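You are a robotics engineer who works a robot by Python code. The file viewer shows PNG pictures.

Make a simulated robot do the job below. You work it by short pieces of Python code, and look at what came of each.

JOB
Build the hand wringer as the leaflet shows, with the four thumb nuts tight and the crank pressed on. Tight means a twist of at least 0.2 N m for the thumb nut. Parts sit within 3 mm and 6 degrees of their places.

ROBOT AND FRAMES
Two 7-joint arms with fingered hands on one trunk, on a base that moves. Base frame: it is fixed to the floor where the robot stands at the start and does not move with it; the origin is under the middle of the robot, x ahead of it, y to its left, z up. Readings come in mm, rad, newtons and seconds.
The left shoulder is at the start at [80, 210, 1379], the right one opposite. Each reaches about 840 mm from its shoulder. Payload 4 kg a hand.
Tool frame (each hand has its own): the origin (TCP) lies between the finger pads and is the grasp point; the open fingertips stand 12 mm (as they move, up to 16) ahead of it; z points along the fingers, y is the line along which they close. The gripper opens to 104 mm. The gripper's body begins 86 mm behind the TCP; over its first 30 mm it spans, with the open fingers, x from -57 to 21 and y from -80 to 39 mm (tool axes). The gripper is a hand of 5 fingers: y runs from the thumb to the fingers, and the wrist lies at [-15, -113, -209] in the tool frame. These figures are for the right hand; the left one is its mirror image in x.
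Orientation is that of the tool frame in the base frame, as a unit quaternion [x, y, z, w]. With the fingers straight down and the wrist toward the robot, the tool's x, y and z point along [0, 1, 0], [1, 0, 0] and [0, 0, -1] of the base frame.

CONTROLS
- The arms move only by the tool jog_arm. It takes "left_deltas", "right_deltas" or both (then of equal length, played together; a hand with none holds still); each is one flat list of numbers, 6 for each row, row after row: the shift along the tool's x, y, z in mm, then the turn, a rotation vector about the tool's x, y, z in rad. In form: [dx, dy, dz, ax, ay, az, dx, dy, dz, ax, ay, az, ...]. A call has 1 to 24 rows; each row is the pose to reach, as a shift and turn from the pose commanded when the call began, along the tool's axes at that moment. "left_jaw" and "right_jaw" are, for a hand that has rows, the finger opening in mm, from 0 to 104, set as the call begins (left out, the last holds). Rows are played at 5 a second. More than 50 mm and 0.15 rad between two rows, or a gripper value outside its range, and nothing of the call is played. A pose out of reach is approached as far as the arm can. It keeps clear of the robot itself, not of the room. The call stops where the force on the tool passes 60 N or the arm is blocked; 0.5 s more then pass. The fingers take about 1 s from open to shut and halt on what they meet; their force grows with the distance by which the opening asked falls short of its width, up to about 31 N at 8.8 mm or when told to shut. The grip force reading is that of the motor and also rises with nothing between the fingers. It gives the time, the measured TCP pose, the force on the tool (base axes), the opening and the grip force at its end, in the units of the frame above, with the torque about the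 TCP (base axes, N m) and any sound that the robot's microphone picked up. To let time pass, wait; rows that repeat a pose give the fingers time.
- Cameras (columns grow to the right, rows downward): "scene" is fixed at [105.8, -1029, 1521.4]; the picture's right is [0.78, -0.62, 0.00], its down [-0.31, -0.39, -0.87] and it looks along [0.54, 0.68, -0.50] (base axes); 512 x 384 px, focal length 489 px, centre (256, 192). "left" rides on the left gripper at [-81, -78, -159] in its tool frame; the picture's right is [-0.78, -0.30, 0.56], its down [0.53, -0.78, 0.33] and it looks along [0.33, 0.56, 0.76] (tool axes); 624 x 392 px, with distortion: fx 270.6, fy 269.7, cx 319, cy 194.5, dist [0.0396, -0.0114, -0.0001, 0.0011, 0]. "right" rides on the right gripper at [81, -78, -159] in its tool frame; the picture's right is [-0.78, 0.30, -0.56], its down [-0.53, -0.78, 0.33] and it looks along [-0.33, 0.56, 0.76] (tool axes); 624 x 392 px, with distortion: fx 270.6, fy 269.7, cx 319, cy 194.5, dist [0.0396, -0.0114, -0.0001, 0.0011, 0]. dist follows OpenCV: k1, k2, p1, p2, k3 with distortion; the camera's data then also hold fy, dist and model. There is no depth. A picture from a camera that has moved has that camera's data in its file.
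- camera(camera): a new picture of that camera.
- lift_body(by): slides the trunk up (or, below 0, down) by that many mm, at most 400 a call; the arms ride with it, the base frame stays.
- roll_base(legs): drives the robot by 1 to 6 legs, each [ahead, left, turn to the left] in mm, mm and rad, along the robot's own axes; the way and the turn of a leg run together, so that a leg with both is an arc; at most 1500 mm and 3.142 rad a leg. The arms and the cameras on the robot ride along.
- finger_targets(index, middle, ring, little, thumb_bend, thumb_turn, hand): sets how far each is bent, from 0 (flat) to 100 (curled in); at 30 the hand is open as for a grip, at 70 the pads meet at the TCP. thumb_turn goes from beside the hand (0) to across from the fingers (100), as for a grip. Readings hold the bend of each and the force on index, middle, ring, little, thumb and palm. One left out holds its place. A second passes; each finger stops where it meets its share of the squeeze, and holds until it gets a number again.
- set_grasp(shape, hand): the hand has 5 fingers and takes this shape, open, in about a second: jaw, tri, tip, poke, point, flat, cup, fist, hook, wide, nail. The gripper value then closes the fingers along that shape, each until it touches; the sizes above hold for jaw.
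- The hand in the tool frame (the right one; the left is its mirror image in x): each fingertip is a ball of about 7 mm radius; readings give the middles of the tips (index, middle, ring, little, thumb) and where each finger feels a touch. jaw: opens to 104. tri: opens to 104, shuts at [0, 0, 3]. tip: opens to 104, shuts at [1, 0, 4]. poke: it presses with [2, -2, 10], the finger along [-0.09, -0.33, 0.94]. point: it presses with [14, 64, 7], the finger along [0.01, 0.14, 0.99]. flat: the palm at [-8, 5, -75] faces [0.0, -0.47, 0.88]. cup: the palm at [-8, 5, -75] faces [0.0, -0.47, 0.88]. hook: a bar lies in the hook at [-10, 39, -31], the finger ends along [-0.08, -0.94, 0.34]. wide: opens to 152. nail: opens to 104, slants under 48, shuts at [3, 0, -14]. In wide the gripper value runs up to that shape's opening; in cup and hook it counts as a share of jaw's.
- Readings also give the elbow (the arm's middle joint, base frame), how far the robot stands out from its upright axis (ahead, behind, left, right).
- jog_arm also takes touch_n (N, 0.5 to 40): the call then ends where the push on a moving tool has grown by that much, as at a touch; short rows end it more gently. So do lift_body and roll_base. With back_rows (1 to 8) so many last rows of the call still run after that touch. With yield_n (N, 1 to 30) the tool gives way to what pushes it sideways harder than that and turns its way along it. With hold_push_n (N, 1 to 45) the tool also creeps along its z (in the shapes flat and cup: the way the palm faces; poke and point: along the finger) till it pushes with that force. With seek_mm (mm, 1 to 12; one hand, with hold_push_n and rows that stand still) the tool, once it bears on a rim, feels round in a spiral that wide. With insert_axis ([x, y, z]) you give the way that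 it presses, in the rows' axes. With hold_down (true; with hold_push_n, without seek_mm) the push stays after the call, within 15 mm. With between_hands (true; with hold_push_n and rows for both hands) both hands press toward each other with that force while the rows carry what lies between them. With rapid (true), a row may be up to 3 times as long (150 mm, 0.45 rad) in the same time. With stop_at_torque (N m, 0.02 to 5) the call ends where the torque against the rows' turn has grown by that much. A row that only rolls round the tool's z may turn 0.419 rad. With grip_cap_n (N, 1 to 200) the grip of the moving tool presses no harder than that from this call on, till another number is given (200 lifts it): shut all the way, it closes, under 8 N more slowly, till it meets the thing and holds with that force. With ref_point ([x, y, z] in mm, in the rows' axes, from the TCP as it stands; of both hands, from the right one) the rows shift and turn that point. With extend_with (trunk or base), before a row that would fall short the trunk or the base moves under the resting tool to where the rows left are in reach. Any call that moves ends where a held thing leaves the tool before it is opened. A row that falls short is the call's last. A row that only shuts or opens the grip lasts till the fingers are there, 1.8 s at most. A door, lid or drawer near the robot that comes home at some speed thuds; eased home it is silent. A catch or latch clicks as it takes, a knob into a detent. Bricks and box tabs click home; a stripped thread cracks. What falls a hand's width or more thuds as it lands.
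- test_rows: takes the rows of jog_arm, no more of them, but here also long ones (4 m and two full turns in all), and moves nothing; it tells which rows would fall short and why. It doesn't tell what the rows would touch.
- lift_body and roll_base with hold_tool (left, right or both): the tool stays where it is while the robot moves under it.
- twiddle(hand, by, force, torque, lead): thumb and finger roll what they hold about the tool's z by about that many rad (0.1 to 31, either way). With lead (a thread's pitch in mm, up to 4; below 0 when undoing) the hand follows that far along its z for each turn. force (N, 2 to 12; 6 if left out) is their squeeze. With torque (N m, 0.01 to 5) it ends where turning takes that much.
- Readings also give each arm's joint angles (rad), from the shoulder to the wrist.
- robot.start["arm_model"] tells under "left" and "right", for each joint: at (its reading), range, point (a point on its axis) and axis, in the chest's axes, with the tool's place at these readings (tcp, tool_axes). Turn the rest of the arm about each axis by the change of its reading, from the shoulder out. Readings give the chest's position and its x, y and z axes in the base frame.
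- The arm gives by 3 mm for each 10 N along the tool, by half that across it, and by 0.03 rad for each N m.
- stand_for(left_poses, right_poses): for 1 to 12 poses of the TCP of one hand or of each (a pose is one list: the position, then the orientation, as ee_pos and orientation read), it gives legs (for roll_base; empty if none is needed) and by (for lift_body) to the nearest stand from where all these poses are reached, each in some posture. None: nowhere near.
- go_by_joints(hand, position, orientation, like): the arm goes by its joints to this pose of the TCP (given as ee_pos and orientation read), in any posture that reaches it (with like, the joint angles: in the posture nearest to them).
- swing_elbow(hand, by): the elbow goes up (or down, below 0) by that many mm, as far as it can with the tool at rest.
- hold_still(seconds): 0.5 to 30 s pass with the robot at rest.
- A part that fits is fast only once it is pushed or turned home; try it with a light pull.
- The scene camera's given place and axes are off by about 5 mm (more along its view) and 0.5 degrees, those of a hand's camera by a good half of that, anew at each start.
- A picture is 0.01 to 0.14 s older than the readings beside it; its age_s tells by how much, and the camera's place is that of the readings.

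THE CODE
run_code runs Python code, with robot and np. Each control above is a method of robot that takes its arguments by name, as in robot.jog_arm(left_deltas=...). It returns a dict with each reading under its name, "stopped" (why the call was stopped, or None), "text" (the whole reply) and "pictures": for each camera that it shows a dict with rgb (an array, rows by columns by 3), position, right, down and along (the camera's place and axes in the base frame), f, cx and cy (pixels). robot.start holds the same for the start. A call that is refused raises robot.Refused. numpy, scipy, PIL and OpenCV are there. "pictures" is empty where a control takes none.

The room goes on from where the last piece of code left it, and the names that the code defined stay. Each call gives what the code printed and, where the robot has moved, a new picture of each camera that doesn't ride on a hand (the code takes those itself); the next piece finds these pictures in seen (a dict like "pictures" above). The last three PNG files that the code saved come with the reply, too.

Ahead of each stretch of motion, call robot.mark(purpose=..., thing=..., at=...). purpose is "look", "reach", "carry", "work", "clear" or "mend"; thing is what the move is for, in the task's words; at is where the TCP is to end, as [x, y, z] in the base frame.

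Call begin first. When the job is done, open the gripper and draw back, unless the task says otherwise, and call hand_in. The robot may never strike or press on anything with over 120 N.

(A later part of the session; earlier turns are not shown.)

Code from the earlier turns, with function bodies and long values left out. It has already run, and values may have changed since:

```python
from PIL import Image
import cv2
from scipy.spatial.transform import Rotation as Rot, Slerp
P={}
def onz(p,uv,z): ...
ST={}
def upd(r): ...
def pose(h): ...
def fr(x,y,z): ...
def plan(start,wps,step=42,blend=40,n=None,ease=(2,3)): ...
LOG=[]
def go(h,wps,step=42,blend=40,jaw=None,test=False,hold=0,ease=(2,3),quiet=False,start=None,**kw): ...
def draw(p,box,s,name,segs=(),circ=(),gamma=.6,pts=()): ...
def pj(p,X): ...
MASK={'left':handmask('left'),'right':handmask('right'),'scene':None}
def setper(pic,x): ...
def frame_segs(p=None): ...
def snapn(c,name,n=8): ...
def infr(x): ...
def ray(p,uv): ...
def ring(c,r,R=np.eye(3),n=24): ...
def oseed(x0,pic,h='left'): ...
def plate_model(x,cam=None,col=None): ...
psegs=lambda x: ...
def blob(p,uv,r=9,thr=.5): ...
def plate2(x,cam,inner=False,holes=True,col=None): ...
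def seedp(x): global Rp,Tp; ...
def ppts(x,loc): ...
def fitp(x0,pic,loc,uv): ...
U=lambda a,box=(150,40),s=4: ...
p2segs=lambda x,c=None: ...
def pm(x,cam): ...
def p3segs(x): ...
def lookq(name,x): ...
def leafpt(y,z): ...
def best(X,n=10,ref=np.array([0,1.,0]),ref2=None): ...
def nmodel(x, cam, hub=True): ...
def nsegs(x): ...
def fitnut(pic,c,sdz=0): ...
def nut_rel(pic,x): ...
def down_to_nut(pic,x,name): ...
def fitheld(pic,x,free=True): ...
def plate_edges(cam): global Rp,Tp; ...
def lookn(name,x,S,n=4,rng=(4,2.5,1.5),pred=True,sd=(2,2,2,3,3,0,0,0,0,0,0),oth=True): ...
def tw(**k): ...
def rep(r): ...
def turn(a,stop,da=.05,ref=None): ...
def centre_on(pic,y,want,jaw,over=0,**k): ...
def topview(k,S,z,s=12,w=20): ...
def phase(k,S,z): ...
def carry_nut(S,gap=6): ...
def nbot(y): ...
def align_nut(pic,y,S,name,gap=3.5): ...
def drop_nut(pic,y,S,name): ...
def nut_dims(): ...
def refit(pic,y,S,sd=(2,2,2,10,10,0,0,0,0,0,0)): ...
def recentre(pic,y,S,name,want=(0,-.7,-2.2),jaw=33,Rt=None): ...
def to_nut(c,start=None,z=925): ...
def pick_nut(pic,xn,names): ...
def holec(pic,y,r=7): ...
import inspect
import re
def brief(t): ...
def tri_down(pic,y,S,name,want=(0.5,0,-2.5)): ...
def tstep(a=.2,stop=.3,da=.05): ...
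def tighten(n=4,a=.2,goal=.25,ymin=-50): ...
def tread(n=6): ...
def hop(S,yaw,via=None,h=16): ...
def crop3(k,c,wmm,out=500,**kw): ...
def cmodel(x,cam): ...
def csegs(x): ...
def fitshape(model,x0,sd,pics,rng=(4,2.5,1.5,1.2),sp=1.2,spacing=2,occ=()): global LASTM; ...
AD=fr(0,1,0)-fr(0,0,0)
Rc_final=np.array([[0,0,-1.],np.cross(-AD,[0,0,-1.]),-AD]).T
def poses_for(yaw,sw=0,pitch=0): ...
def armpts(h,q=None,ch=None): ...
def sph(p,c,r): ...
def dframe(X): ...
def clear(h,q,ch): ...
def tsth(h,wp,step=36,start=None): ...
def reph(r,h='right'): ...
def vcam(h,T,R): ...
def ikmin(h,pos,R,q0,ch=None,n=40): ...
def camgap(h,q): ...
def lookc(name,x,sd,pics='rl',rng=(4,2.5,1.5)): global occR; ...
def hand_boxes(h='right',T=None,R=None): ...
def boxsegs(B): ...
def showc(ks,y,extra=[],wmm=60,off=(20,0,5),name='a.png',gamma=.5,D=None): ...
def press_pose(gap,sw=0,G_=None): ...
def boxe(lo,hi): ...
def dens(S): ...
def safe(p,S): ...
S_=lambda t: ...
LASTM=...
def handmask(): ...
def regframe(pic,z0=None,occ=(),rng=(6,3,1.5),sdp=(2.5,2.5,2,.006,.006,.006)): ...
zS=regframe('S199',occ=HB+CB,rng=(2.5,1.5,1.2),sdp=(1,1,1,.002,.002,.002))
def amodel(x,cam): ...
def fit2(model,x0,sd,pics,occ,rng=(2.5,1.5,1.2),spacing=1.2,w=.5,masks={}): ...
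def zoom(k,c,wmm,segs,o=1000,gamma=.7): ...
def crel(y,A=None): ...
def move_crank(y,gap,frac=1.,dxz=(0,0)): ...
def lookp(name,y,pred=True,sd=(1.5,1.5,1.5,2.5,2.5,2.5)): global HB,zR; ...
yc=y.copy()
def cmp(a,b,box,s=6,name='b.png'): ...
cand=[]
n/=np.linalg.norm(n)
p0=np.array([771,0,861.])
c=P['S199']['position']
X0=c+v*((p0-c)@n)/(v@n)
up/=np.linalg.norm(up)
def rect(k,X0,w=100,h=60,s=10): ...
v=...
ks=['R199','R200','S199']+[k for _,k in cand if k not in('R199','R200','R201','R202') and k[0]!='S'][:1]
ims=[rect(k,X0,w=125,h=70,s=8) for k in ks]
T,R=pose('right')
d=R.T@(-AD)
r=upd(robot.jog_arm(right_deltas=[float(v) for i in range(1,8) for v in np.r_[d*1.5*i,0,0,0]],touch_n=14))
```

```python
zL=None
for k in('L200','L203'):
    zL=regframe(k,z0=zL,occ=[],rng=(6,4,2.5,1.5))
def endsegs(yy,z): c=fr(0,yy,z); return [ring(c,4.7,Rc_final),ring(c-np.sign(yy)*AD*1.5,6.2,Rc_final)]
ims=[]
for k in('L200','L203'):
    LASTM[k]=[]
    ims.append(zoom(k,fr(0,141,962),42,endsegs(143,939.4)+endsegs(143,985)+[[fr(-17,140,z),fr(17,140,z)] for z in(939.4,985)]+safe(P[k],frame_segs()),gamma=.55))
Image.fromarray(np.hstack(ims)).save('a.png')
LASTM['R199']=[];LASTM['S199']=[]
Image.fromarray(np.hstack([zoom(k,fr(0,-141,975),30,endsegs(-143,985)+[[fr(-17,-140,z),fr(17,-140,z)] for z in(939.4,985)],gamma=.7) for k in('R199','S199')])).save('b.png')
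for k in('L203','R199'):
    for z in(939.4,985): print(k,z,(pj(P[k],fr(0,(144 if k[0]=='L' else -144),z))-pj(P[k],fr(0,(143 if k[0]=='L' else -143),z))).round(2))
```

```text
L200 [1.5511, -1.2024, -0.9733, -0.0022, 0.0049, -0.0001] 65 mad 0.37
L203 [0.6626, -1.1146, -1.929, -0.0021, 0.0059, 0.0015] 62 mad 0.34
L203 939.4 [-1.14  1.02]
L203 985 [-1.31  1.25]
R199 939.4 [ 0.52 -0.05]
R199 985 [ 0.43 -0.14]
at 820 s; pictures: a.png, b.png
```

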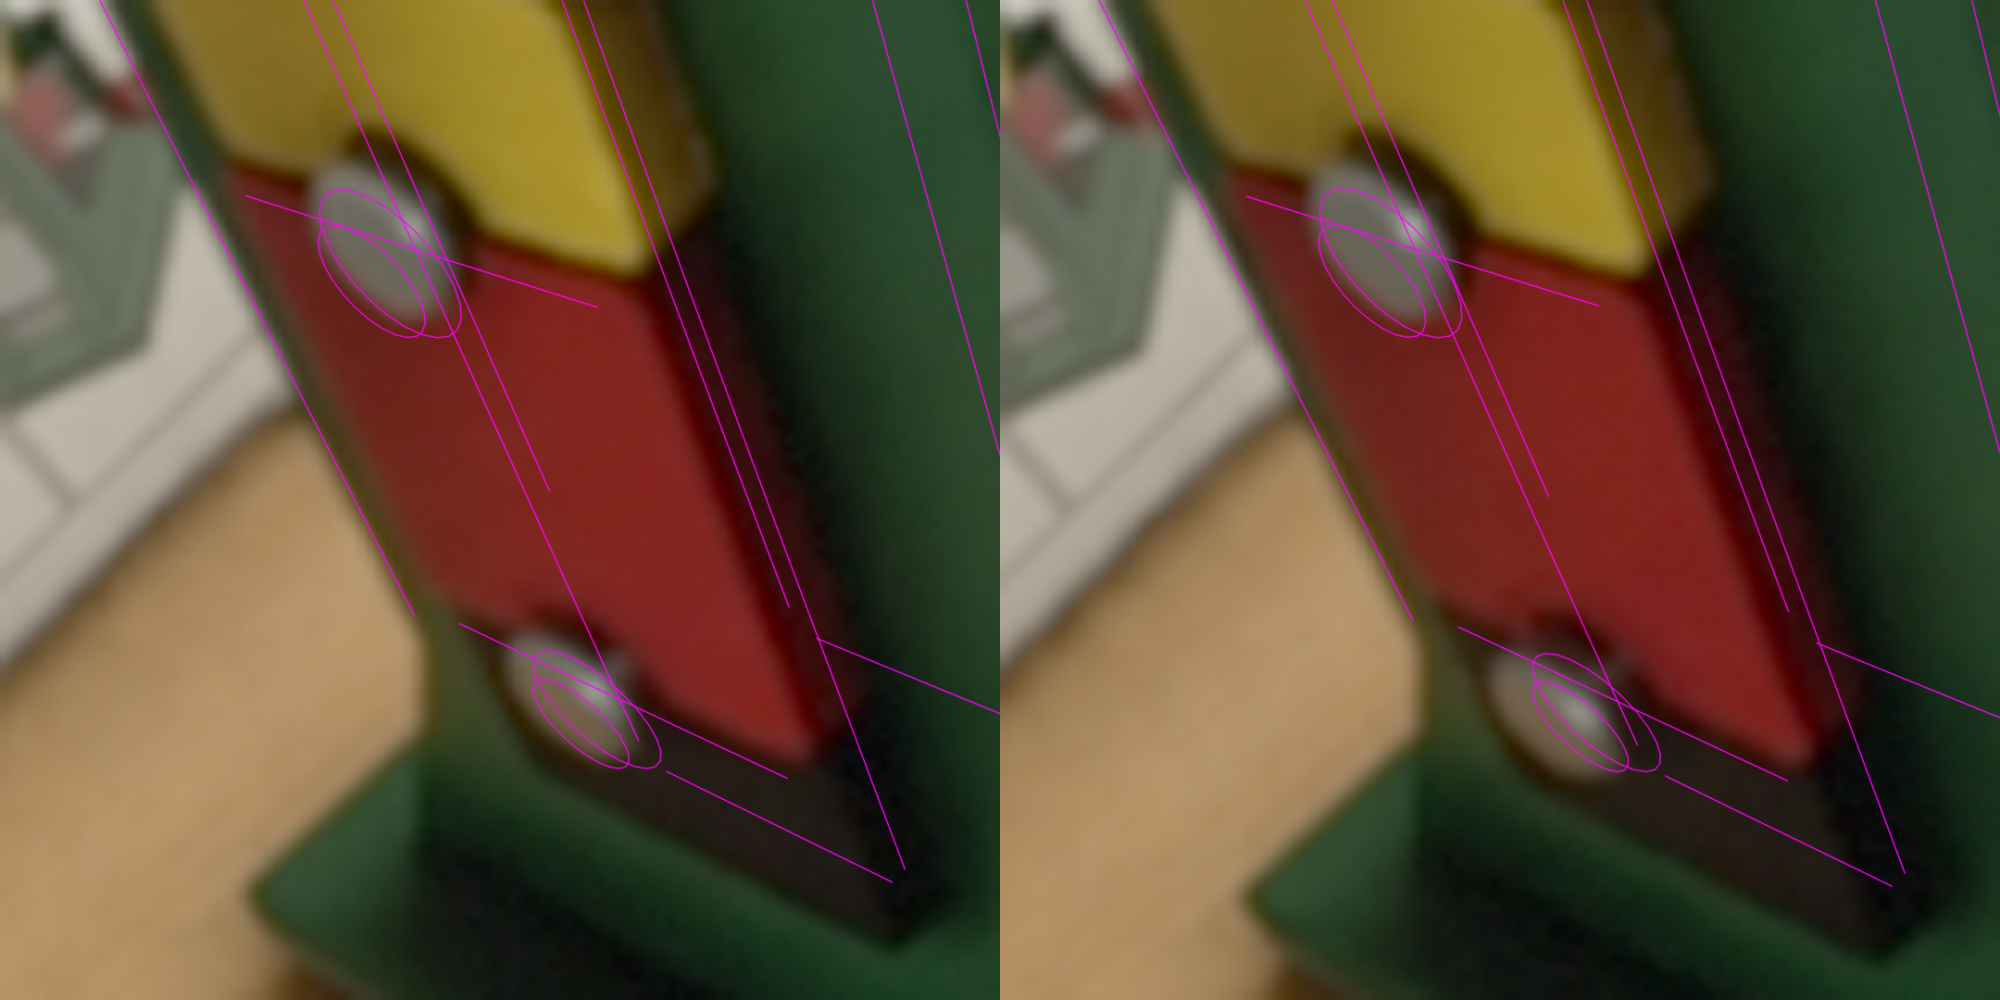

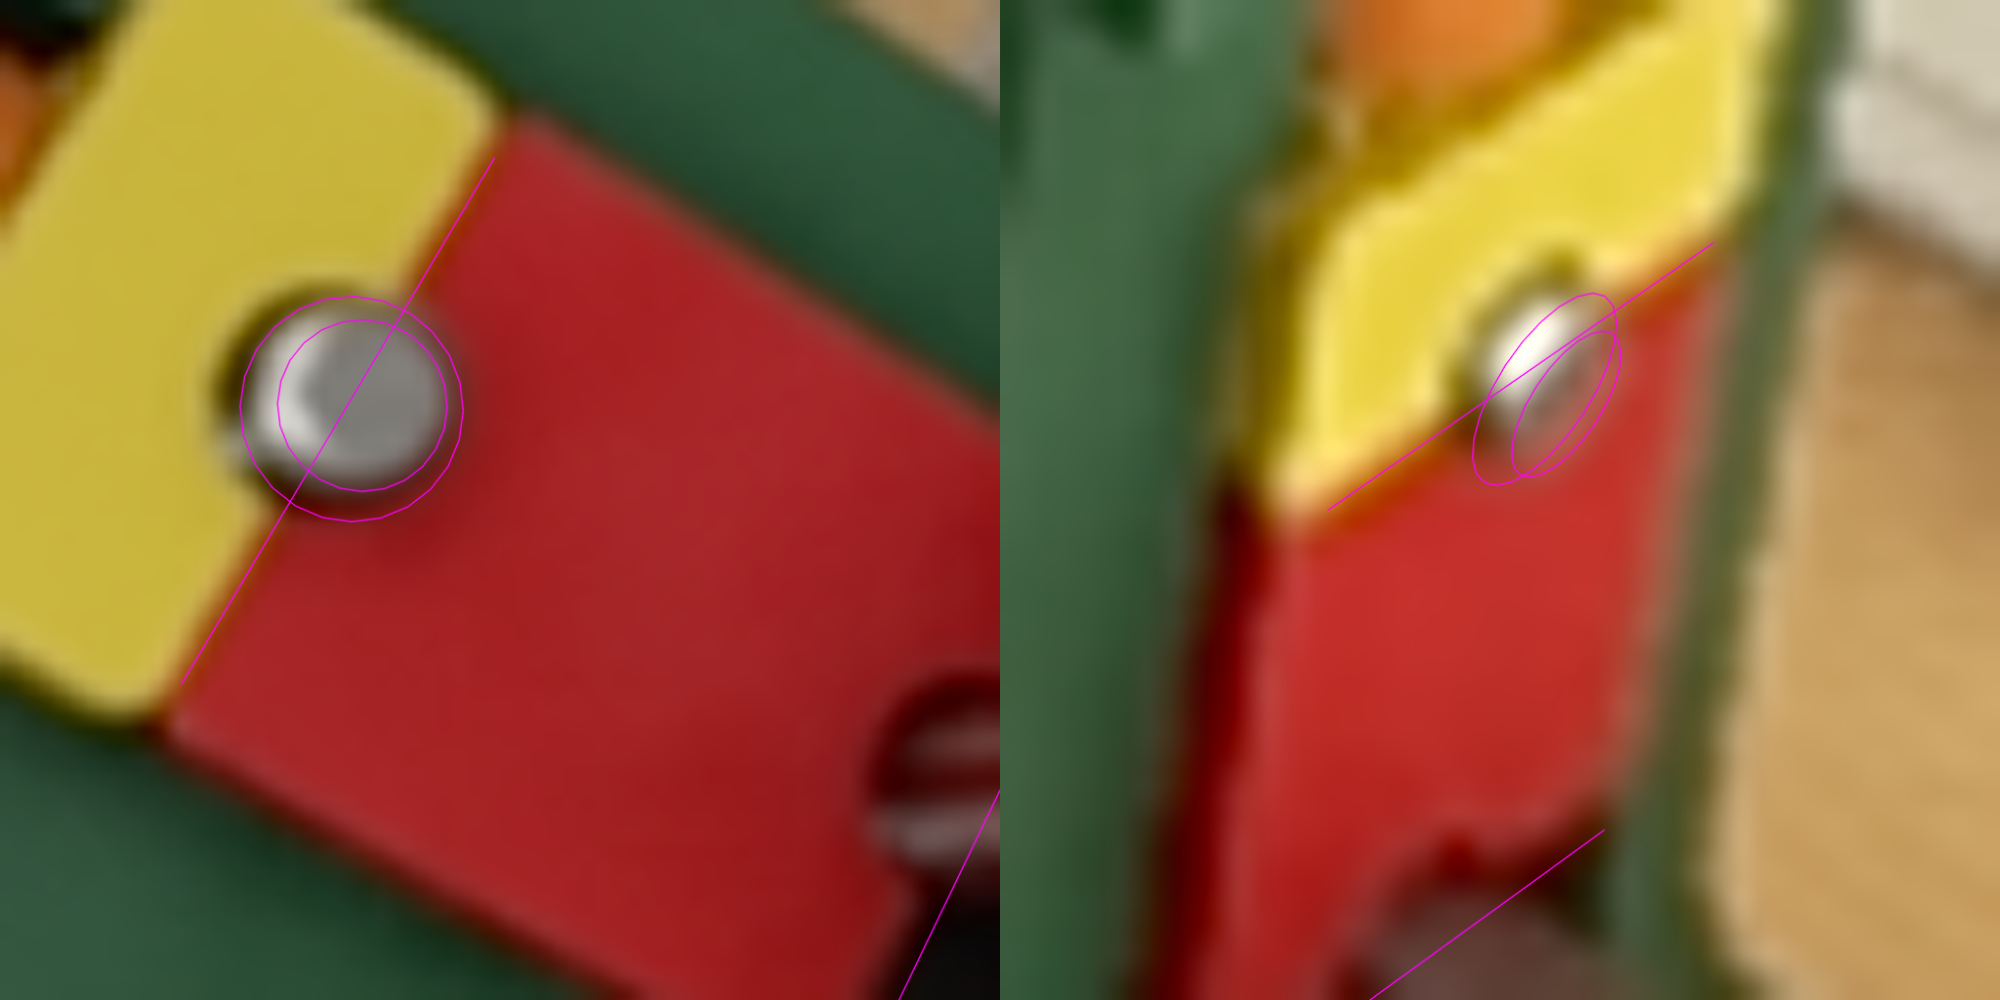

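```python
for z in(939.4,985):
    c=fr(0,143,z); print(z,'up',(pj(P['L203'],c+[0,0,1])-pj(P['L203'],c)).round(2),'x',(pj(P['L203'],c+[1,0,0])-pj(P['L203'],c)).round(2))
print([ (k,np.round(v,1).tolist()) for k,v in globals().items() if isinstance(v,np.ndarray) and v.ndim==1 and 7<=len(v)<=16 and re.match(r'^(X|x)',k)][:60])
for k in('R190','R191'): regframe(k,rng=(5,3,1.5))
def rsegs(yy,z,r): return [ring(fr(0,yy,z),r,Rc_final,n=48)]
snapn('scene','S203',12); setper('S203',zS)
ims=[]
for k,g in(('R191',.5),('S190',.5),('S203',.4)):
    LASTM[k]=[]
    if k[0]=='S': setper(k,zS)
    ims.append(zoom(k,fr(-12,108,970),45,rsegs(108,939.4,22.5)+rsegs(108,985,22.5),o=666,gamma=g))
Image.fromarray(np.hstack(ims)).save('a.png')
```

```text
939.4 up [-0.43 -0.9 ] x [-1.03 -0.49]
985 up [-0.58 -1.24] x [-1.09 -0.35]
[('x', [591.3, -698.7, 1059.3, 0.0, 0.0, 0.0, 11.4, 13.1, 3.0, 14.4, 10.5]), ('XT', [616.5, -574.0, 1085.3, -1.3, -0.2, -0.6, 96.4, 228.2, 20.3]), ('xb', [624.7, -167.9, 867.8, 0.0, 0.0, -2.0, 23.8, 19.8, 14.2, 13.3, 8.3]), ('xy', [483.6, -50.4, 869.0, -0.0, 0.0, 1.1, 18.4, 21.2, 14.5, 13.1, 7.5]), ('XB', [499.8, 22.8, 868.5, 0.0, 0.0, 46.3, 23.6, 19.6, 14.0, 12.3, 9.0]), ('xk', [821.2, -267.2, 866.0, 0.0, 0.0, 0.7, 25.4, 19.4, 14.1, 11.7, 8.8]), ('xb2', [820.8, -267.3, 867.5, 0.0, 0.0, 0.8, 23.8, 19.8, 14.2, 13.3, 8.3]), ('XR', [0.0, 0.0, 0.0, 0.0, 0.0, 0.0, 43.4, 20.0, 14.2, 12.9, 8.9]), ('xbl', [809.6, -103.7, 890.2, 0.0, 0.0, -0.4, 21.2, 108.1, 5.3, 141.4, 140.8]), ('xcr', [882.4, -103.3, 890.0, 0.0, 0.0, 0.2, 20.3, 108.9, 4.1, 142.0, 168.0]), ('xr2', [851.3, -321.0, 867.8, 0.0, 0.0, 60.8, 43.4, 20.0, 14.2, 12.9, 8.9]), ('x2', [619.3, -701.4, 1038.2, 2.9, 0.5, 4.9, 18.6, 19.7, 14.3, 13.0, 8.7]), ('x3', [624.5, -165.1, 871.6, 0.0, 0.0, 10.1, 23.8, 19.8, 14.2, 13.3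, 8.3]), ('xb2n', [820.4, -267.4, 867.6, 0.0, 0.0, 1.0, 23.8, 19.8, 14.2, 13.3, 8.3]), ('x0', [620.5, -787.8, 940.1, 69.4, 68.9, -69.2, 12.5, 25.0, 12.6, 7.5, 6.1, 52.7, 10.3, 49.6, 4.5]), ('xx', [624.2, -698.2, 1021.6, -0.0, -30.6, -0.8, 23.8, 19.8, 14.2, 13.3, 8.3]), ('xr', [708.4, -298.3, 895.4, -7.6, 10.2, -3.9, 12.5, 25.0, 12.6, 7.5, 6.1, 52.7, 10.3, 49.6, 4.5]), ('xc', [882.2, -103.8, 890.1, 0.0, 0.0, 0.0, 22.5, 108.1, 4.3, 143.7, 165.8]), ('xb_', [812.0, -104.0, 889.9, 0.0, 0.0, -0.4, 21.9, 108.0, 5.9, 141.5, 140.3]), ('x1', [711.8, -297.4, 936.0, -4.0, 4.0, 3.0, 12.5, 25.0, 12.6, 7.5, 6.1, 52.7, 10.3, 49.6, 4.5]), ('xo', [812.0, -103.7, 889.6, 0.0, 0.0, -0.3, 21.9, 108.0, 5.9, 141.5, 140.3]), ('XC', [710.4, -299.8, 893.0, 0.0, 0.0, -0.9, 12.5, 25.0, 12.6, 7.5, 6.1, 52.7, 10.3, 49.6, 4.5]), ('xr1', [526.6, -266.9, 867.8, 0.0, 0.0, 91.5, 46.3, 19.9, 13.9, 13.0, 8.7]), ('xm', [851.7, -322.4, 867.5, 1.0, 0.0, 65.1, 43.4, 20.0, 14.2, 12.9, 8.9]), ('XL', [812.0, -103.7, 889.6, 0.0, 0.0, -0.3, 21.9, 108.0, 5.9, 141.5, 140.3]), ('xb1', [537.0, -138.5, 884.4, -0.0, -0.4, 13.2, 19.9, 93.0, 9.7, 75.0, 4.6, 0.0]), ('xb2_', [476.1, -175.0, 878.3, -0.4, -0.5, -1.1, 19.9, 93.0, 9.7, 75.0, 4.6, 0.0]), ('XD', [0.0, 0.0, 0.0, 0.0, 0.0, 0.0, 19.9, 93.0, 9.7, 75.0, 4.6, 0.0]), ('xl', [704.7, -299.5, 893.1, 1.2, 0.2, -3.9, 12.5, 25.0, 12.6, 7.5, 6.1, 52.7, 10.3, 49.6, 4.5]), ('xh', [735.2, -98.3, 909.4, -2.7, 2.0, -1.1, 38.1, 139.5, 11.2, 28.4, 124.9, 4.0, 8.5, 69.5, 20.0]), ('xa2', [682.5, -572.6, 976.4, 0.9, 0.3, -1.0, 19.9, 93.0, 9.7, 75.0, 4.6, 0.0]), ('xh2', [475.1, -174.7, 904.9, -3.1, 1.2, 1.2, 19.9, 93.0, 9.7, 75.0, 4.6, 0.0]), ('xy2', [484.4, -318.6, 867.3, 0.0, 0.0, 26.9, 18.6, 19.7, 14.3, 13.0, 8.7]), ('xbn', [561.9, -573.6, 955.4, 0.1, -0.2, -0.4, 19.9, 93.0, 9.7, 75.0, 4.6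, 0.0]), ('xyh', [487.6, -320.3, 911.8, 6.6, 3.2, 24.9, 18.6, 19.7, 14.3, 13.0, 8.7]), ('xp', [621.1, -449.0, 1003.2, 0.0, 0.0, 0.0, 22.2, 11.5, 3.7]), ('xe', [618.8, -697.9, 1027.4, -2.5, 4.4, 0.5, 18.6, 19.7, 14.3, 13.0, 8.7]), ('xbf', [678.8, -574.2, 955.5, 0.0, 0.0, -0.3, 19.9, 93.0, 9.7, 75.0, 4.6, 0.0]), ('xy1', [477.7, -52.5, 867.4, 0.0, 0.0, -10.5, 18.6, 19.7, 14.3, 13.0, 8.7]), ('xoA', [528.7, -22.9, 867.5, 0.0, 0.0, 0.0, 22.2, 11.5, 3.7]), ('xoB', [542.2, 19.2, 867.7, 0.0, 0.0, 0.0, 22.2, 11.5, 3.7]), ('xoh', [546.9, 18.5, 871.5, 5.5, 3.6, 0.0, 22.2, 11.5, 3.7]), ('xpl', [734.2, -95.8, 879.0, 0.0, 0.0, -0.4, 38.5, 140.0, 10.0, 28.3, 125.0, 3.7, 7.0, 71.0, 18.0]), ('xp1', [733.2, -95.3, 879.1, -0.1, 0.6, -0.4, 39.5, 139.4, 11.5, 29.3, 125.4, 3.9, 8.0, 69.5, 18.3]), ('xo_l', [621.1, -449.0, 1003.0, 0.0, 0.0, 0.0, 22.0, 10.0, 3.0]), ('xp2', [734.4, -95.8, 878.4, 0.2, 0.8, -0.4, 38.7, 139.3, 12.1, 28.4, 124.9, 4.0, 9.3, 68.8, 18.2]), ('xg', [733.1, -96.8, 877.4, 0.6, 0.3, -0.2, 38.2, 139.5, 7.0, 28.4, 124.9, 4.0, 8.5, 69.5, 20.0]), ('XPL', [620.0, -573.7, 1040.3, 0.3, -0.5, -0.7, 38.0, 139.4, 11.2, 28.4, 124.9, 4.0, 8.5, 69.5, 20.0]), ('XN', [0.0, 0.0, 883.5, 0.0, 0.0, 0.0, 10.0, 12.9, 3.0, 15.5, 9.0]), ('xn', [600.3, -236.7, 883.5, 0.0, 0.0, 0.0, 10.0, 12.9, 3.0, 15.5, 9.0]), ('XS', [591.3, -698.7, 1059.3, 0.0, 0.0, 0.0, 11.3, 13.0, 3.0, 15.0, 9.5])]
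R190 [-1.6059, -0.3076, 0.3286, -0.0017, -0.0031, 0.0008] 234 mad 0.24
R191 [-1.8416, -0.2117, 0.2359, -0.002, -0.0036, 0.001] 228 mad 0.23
at 820 s; pictures: a.png
```

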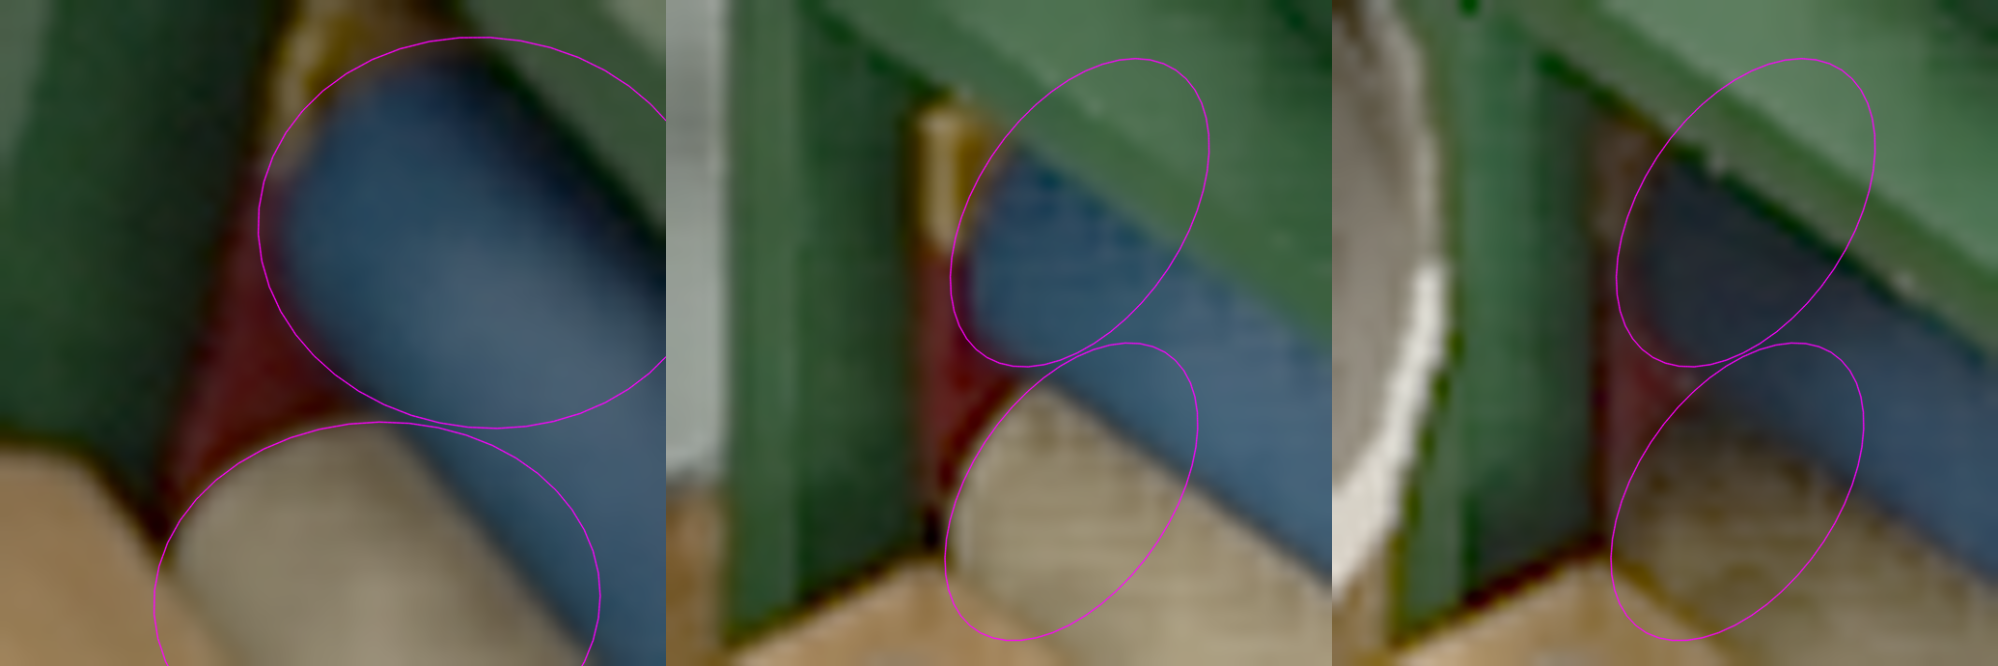

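```python
def axshift(k,ref='L200'):
    # shift of the cream axle's left end against the blocks, mm along the axle
    def sh(c,w):
        u=pj(P[ref],c).round().astype(int); A=P[ref]['rgb'].astype(np.float32); B=P[k]['rgb'].astype(np.float32); s=8; m=6
        t=cv2.resize(A[u[1]-w:u[1]+w+1,u[0]-w:u[0]+w+1],None,fx=s,fy=s,interpolation=cv2.INTER_CUBIC); I=cv2.resize(B[u[1]-w-m:u[1]+w+m+1,u[0]-w-m:u[0]+w+m+1],None,fx=s,fy=s,interpolation=cv2.INTER_CUBIC)
        r_=cv2.matchTemplate(I,t,cv2.TM_CCOEFF_NORMED); j=np.unravel_index(r_.argmax(),r_.shape); return (np.array(j[::-1])-m*s)/s
    a=sh(fr(0,144,943),5); b=sh(fr(-17,140,943),9); v=np.array([-1.14,1.02]); return round(float((a-b)@v/(v@v)),2),(a-b).round(2)
print([(k,axshift(k)) for k in('L201','L202','L203')])
T,R=pose('right'); d=R.T@(-AD)
r=upd(robot.jog_arm(right_deltas=[float(v) for i in range(1,4) for v in np.r_[d*1.0*i,0,0,0]]+[float(v) for v in np.r_[d*3,0,0,0]],touch_n=8)); LOG.append(r['text']); reph(r)
snapn('left','L204',6); cmp('L203','L204',(395,20,505,165)); print(axshift('L204'))
```

```text
[('L201', (0.52, array([-0.5 ,  0.62]))), ('L202', (1.38, array([-1.5,  1.5]))), ('L203', (1.67, array([-1.75,  1.88])))]
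t 821.2 None 
  pos [613.6, -740.0, 947.5] F [2.2, 6.8, 2.8]  T [0.01, -0.06, 0.0] ff [10.9, 14.3, 0.0, 0.0, 21.1, 0.0] w 12.6 elbow [239.7, -820.2, 972.0] q [0.942, 0.208, -0.499, 1.267, 1.595, -1.443, -0.155] 
  tips [[7.4, 16.0, 4.2], [-12.5, 21.9, 6.2], [-26.7, 34.2, -0.8], [-42.2, 35.7, -12.6], [-1.9, -10.0, 3.2]] [[4.2, 12.8, 4.9], [-10.9, 17.6, 5.7], None, None, [-3.3, -5.8, 4.5]]
noise 4.01
(1.57, array([-2.  ,  1.38]))
at 821 s; pictures: scene, b.png
```

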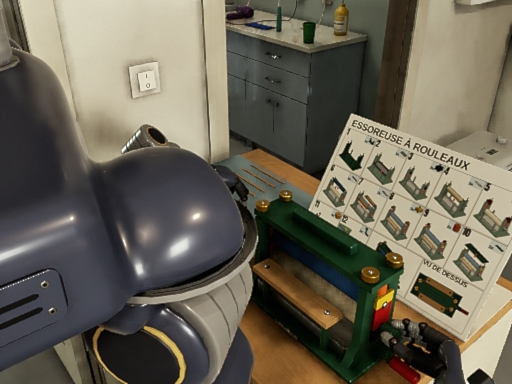

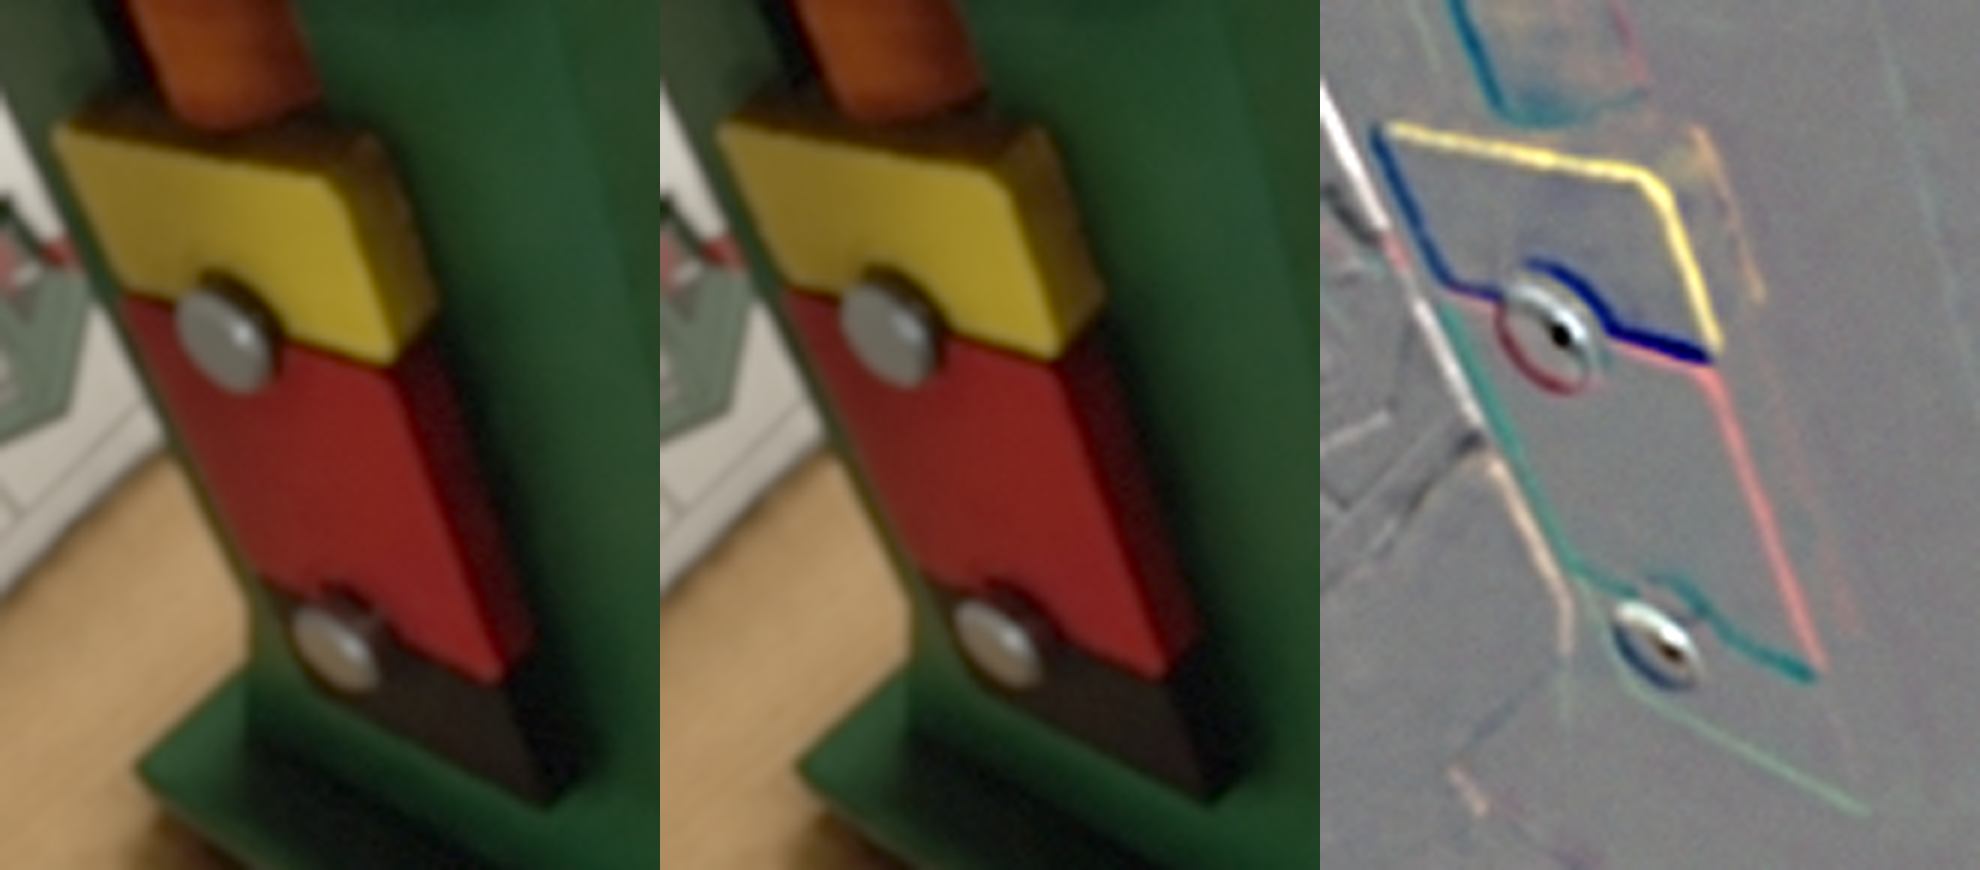

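```python
def pull(mm,name):
    T,R=pose('right'); d=R.T@(-AD)
    r=upd(robot.jog_arm(right_deltas=[float(v) for i in (1,2,3,3) for v in np.r_[d*mm*i/3,0,0,0]],touch_n=8)); LOG.append(r['text']); reph(r)
    snapn('left',name,6); cmp('L200',name,(395,20,505,165)); print(axshift(name))
pull(3,'L205')
```

```text
t 822.2 None 
  pos [613.7, -742.1, 947.6] F [1.4, 6.7, 3.3]  T [0.07, -0.01, 0.0] ff [10.3, 13.6, 0.0, 0.0, 21.2, 0.1] w 12.6 elbow [244.2, -825.8, 971.4] q [0.944, 0.216, -0.496, 1.258, 1.597, -1.45, -0.157] 
  tips [[7.4, 16.0, 4.2], [-12.5, 21.9, 6.2], [-26.7, 34.2, -0.8], [-42.2, 35.7, -12.6], [-1.7, -10.3, 4.1]] [[4.0, 12.9, 5.3], [-10.8, 18.0, 5.6], None, None, [-2.9, -6.6, 3.7]]
(-1.68, array([ 2.  , -1.62]))
at 822 s; pictures: scene, b.png
```

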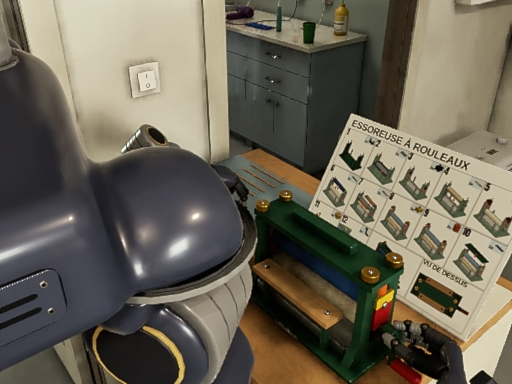

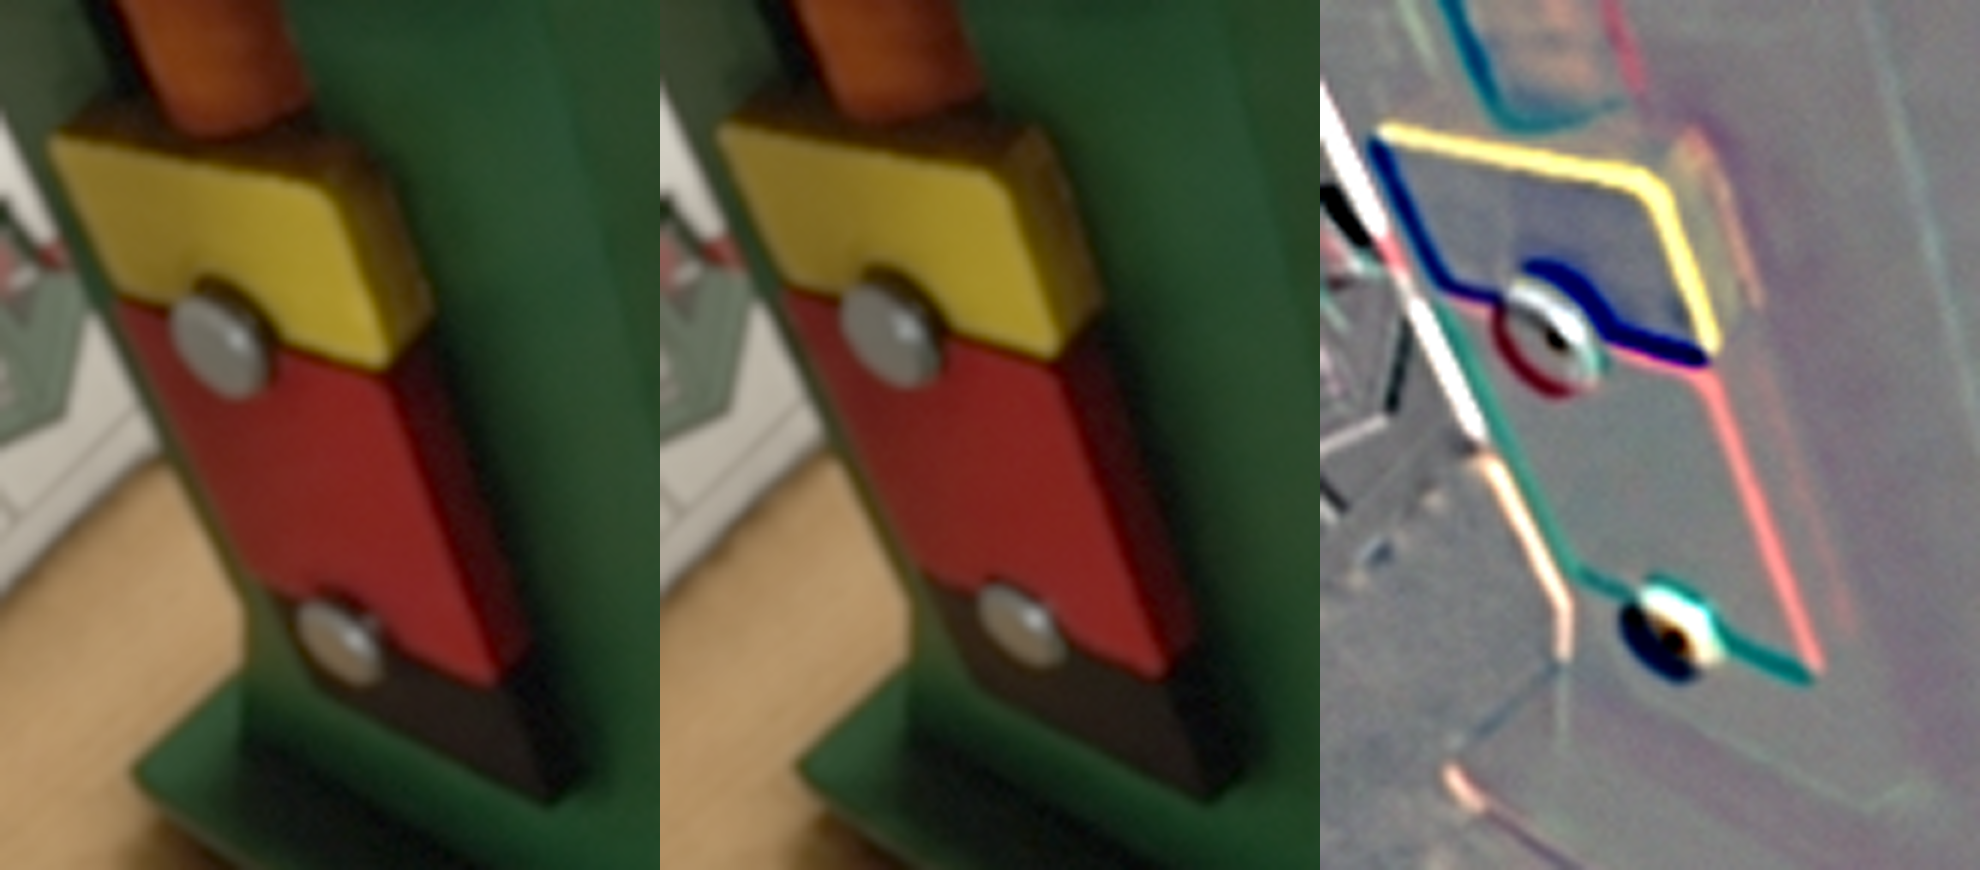

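```python
T,R=pose('right'); Te=np.array([585,-860,1030.]); Re=Rot.from_euler('x',-18,degrees=True).as_matrix()@Rot.from_euler('z',-14,degrees=True).as_matrix()@R
wp=[(T+[0,-45,8],R,20),(Te,Re)]
rr=tsth('right',wp)
q=np.array(ST['right_joint angles'])
for i,(p_,R_) in enumerate(plan(pose('right'),wp,25,40)):
    q,e,m,el=ikmin('right',p_,R_,q,n=15)
print(q.round(2),e,el.round(),camgap('right',q))
if 'every row' in rr['text']:
    robot.mark(purpose='clear',thing='crank',at=Te.tolist())
    r=upd(robot.jog_arm(right_deltas=[0]*6,right_jaw=58)); LOG.append(r['text']); reph(r)
    if max(ST['right_finger forces'])<2:
        r=go('right',wp,step=22,ease=(3,3),quiet=True); reph(r)
    snapn('right','R206',6); snapn('scene','S206',8); snapn('left','L206',6); print(axshift('L206'))
    draw(P['R206'],(0,0,624,392),3,'a.png',gamma=.7); draw(P['S206'],(240,180,480,384),8,'b.png',gamma=.7)
```

```text
9 every row is in reach
[ 1.2   0.27 -0.39  1.66  1.37 -1.59  0.07] 1.622106221829691e-13 [ 240. -839.  975.] 113.99754325230032
t 824.0 None 
  pos [615.2, -747.6, 947.4] F [0.6, -0.7, -0.9] [0.26, 1.7, 1.0] T [0.02, 0.02, 0.02] ff [0.0, 0.0, 0.1, 0.0, 0.1, 0.1] w 59.4 elbow [244.5, -825.1, 972.8] q [0.949, 0.222, -0.492, 1.255, 1.595, -1.454, -0.157] 
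  tips [[6.0, 36.5, 4.1], [-11.3, 36.2, 3.8], [-27.7, 46.4, -0.1], [-42.1, 45.1, -13.1], [0.0, -38.5, 2.9]] None
t 826.5 None 
  pos [584.1, -860.1, 1029.6] F [-0.3, -0.3, -0.5]  T [0.01, 0.0, 0.0] ff [0.1, 0.1, 0.0, 0.1, 0.0, 0.0] w 58.3 elbow [238.4, -832.3, 973.0] q [1.176, 0.248, -0.353, 1.682, 1.358, -1.6, 0.063] 
  tips [[6.0, 36.5, 4.1], [-11.3, 36.2, 3.8], [-26.5, 36.2, 0.2], [-42.2, 38.8, -12.2], [-0.1, -36.6, 3.2]] None
noise 9.59
noise 8.01
(-2.0, array([ 2.88, -1.38]))
at 826 s; pictures: scene, a.png, b.png
```

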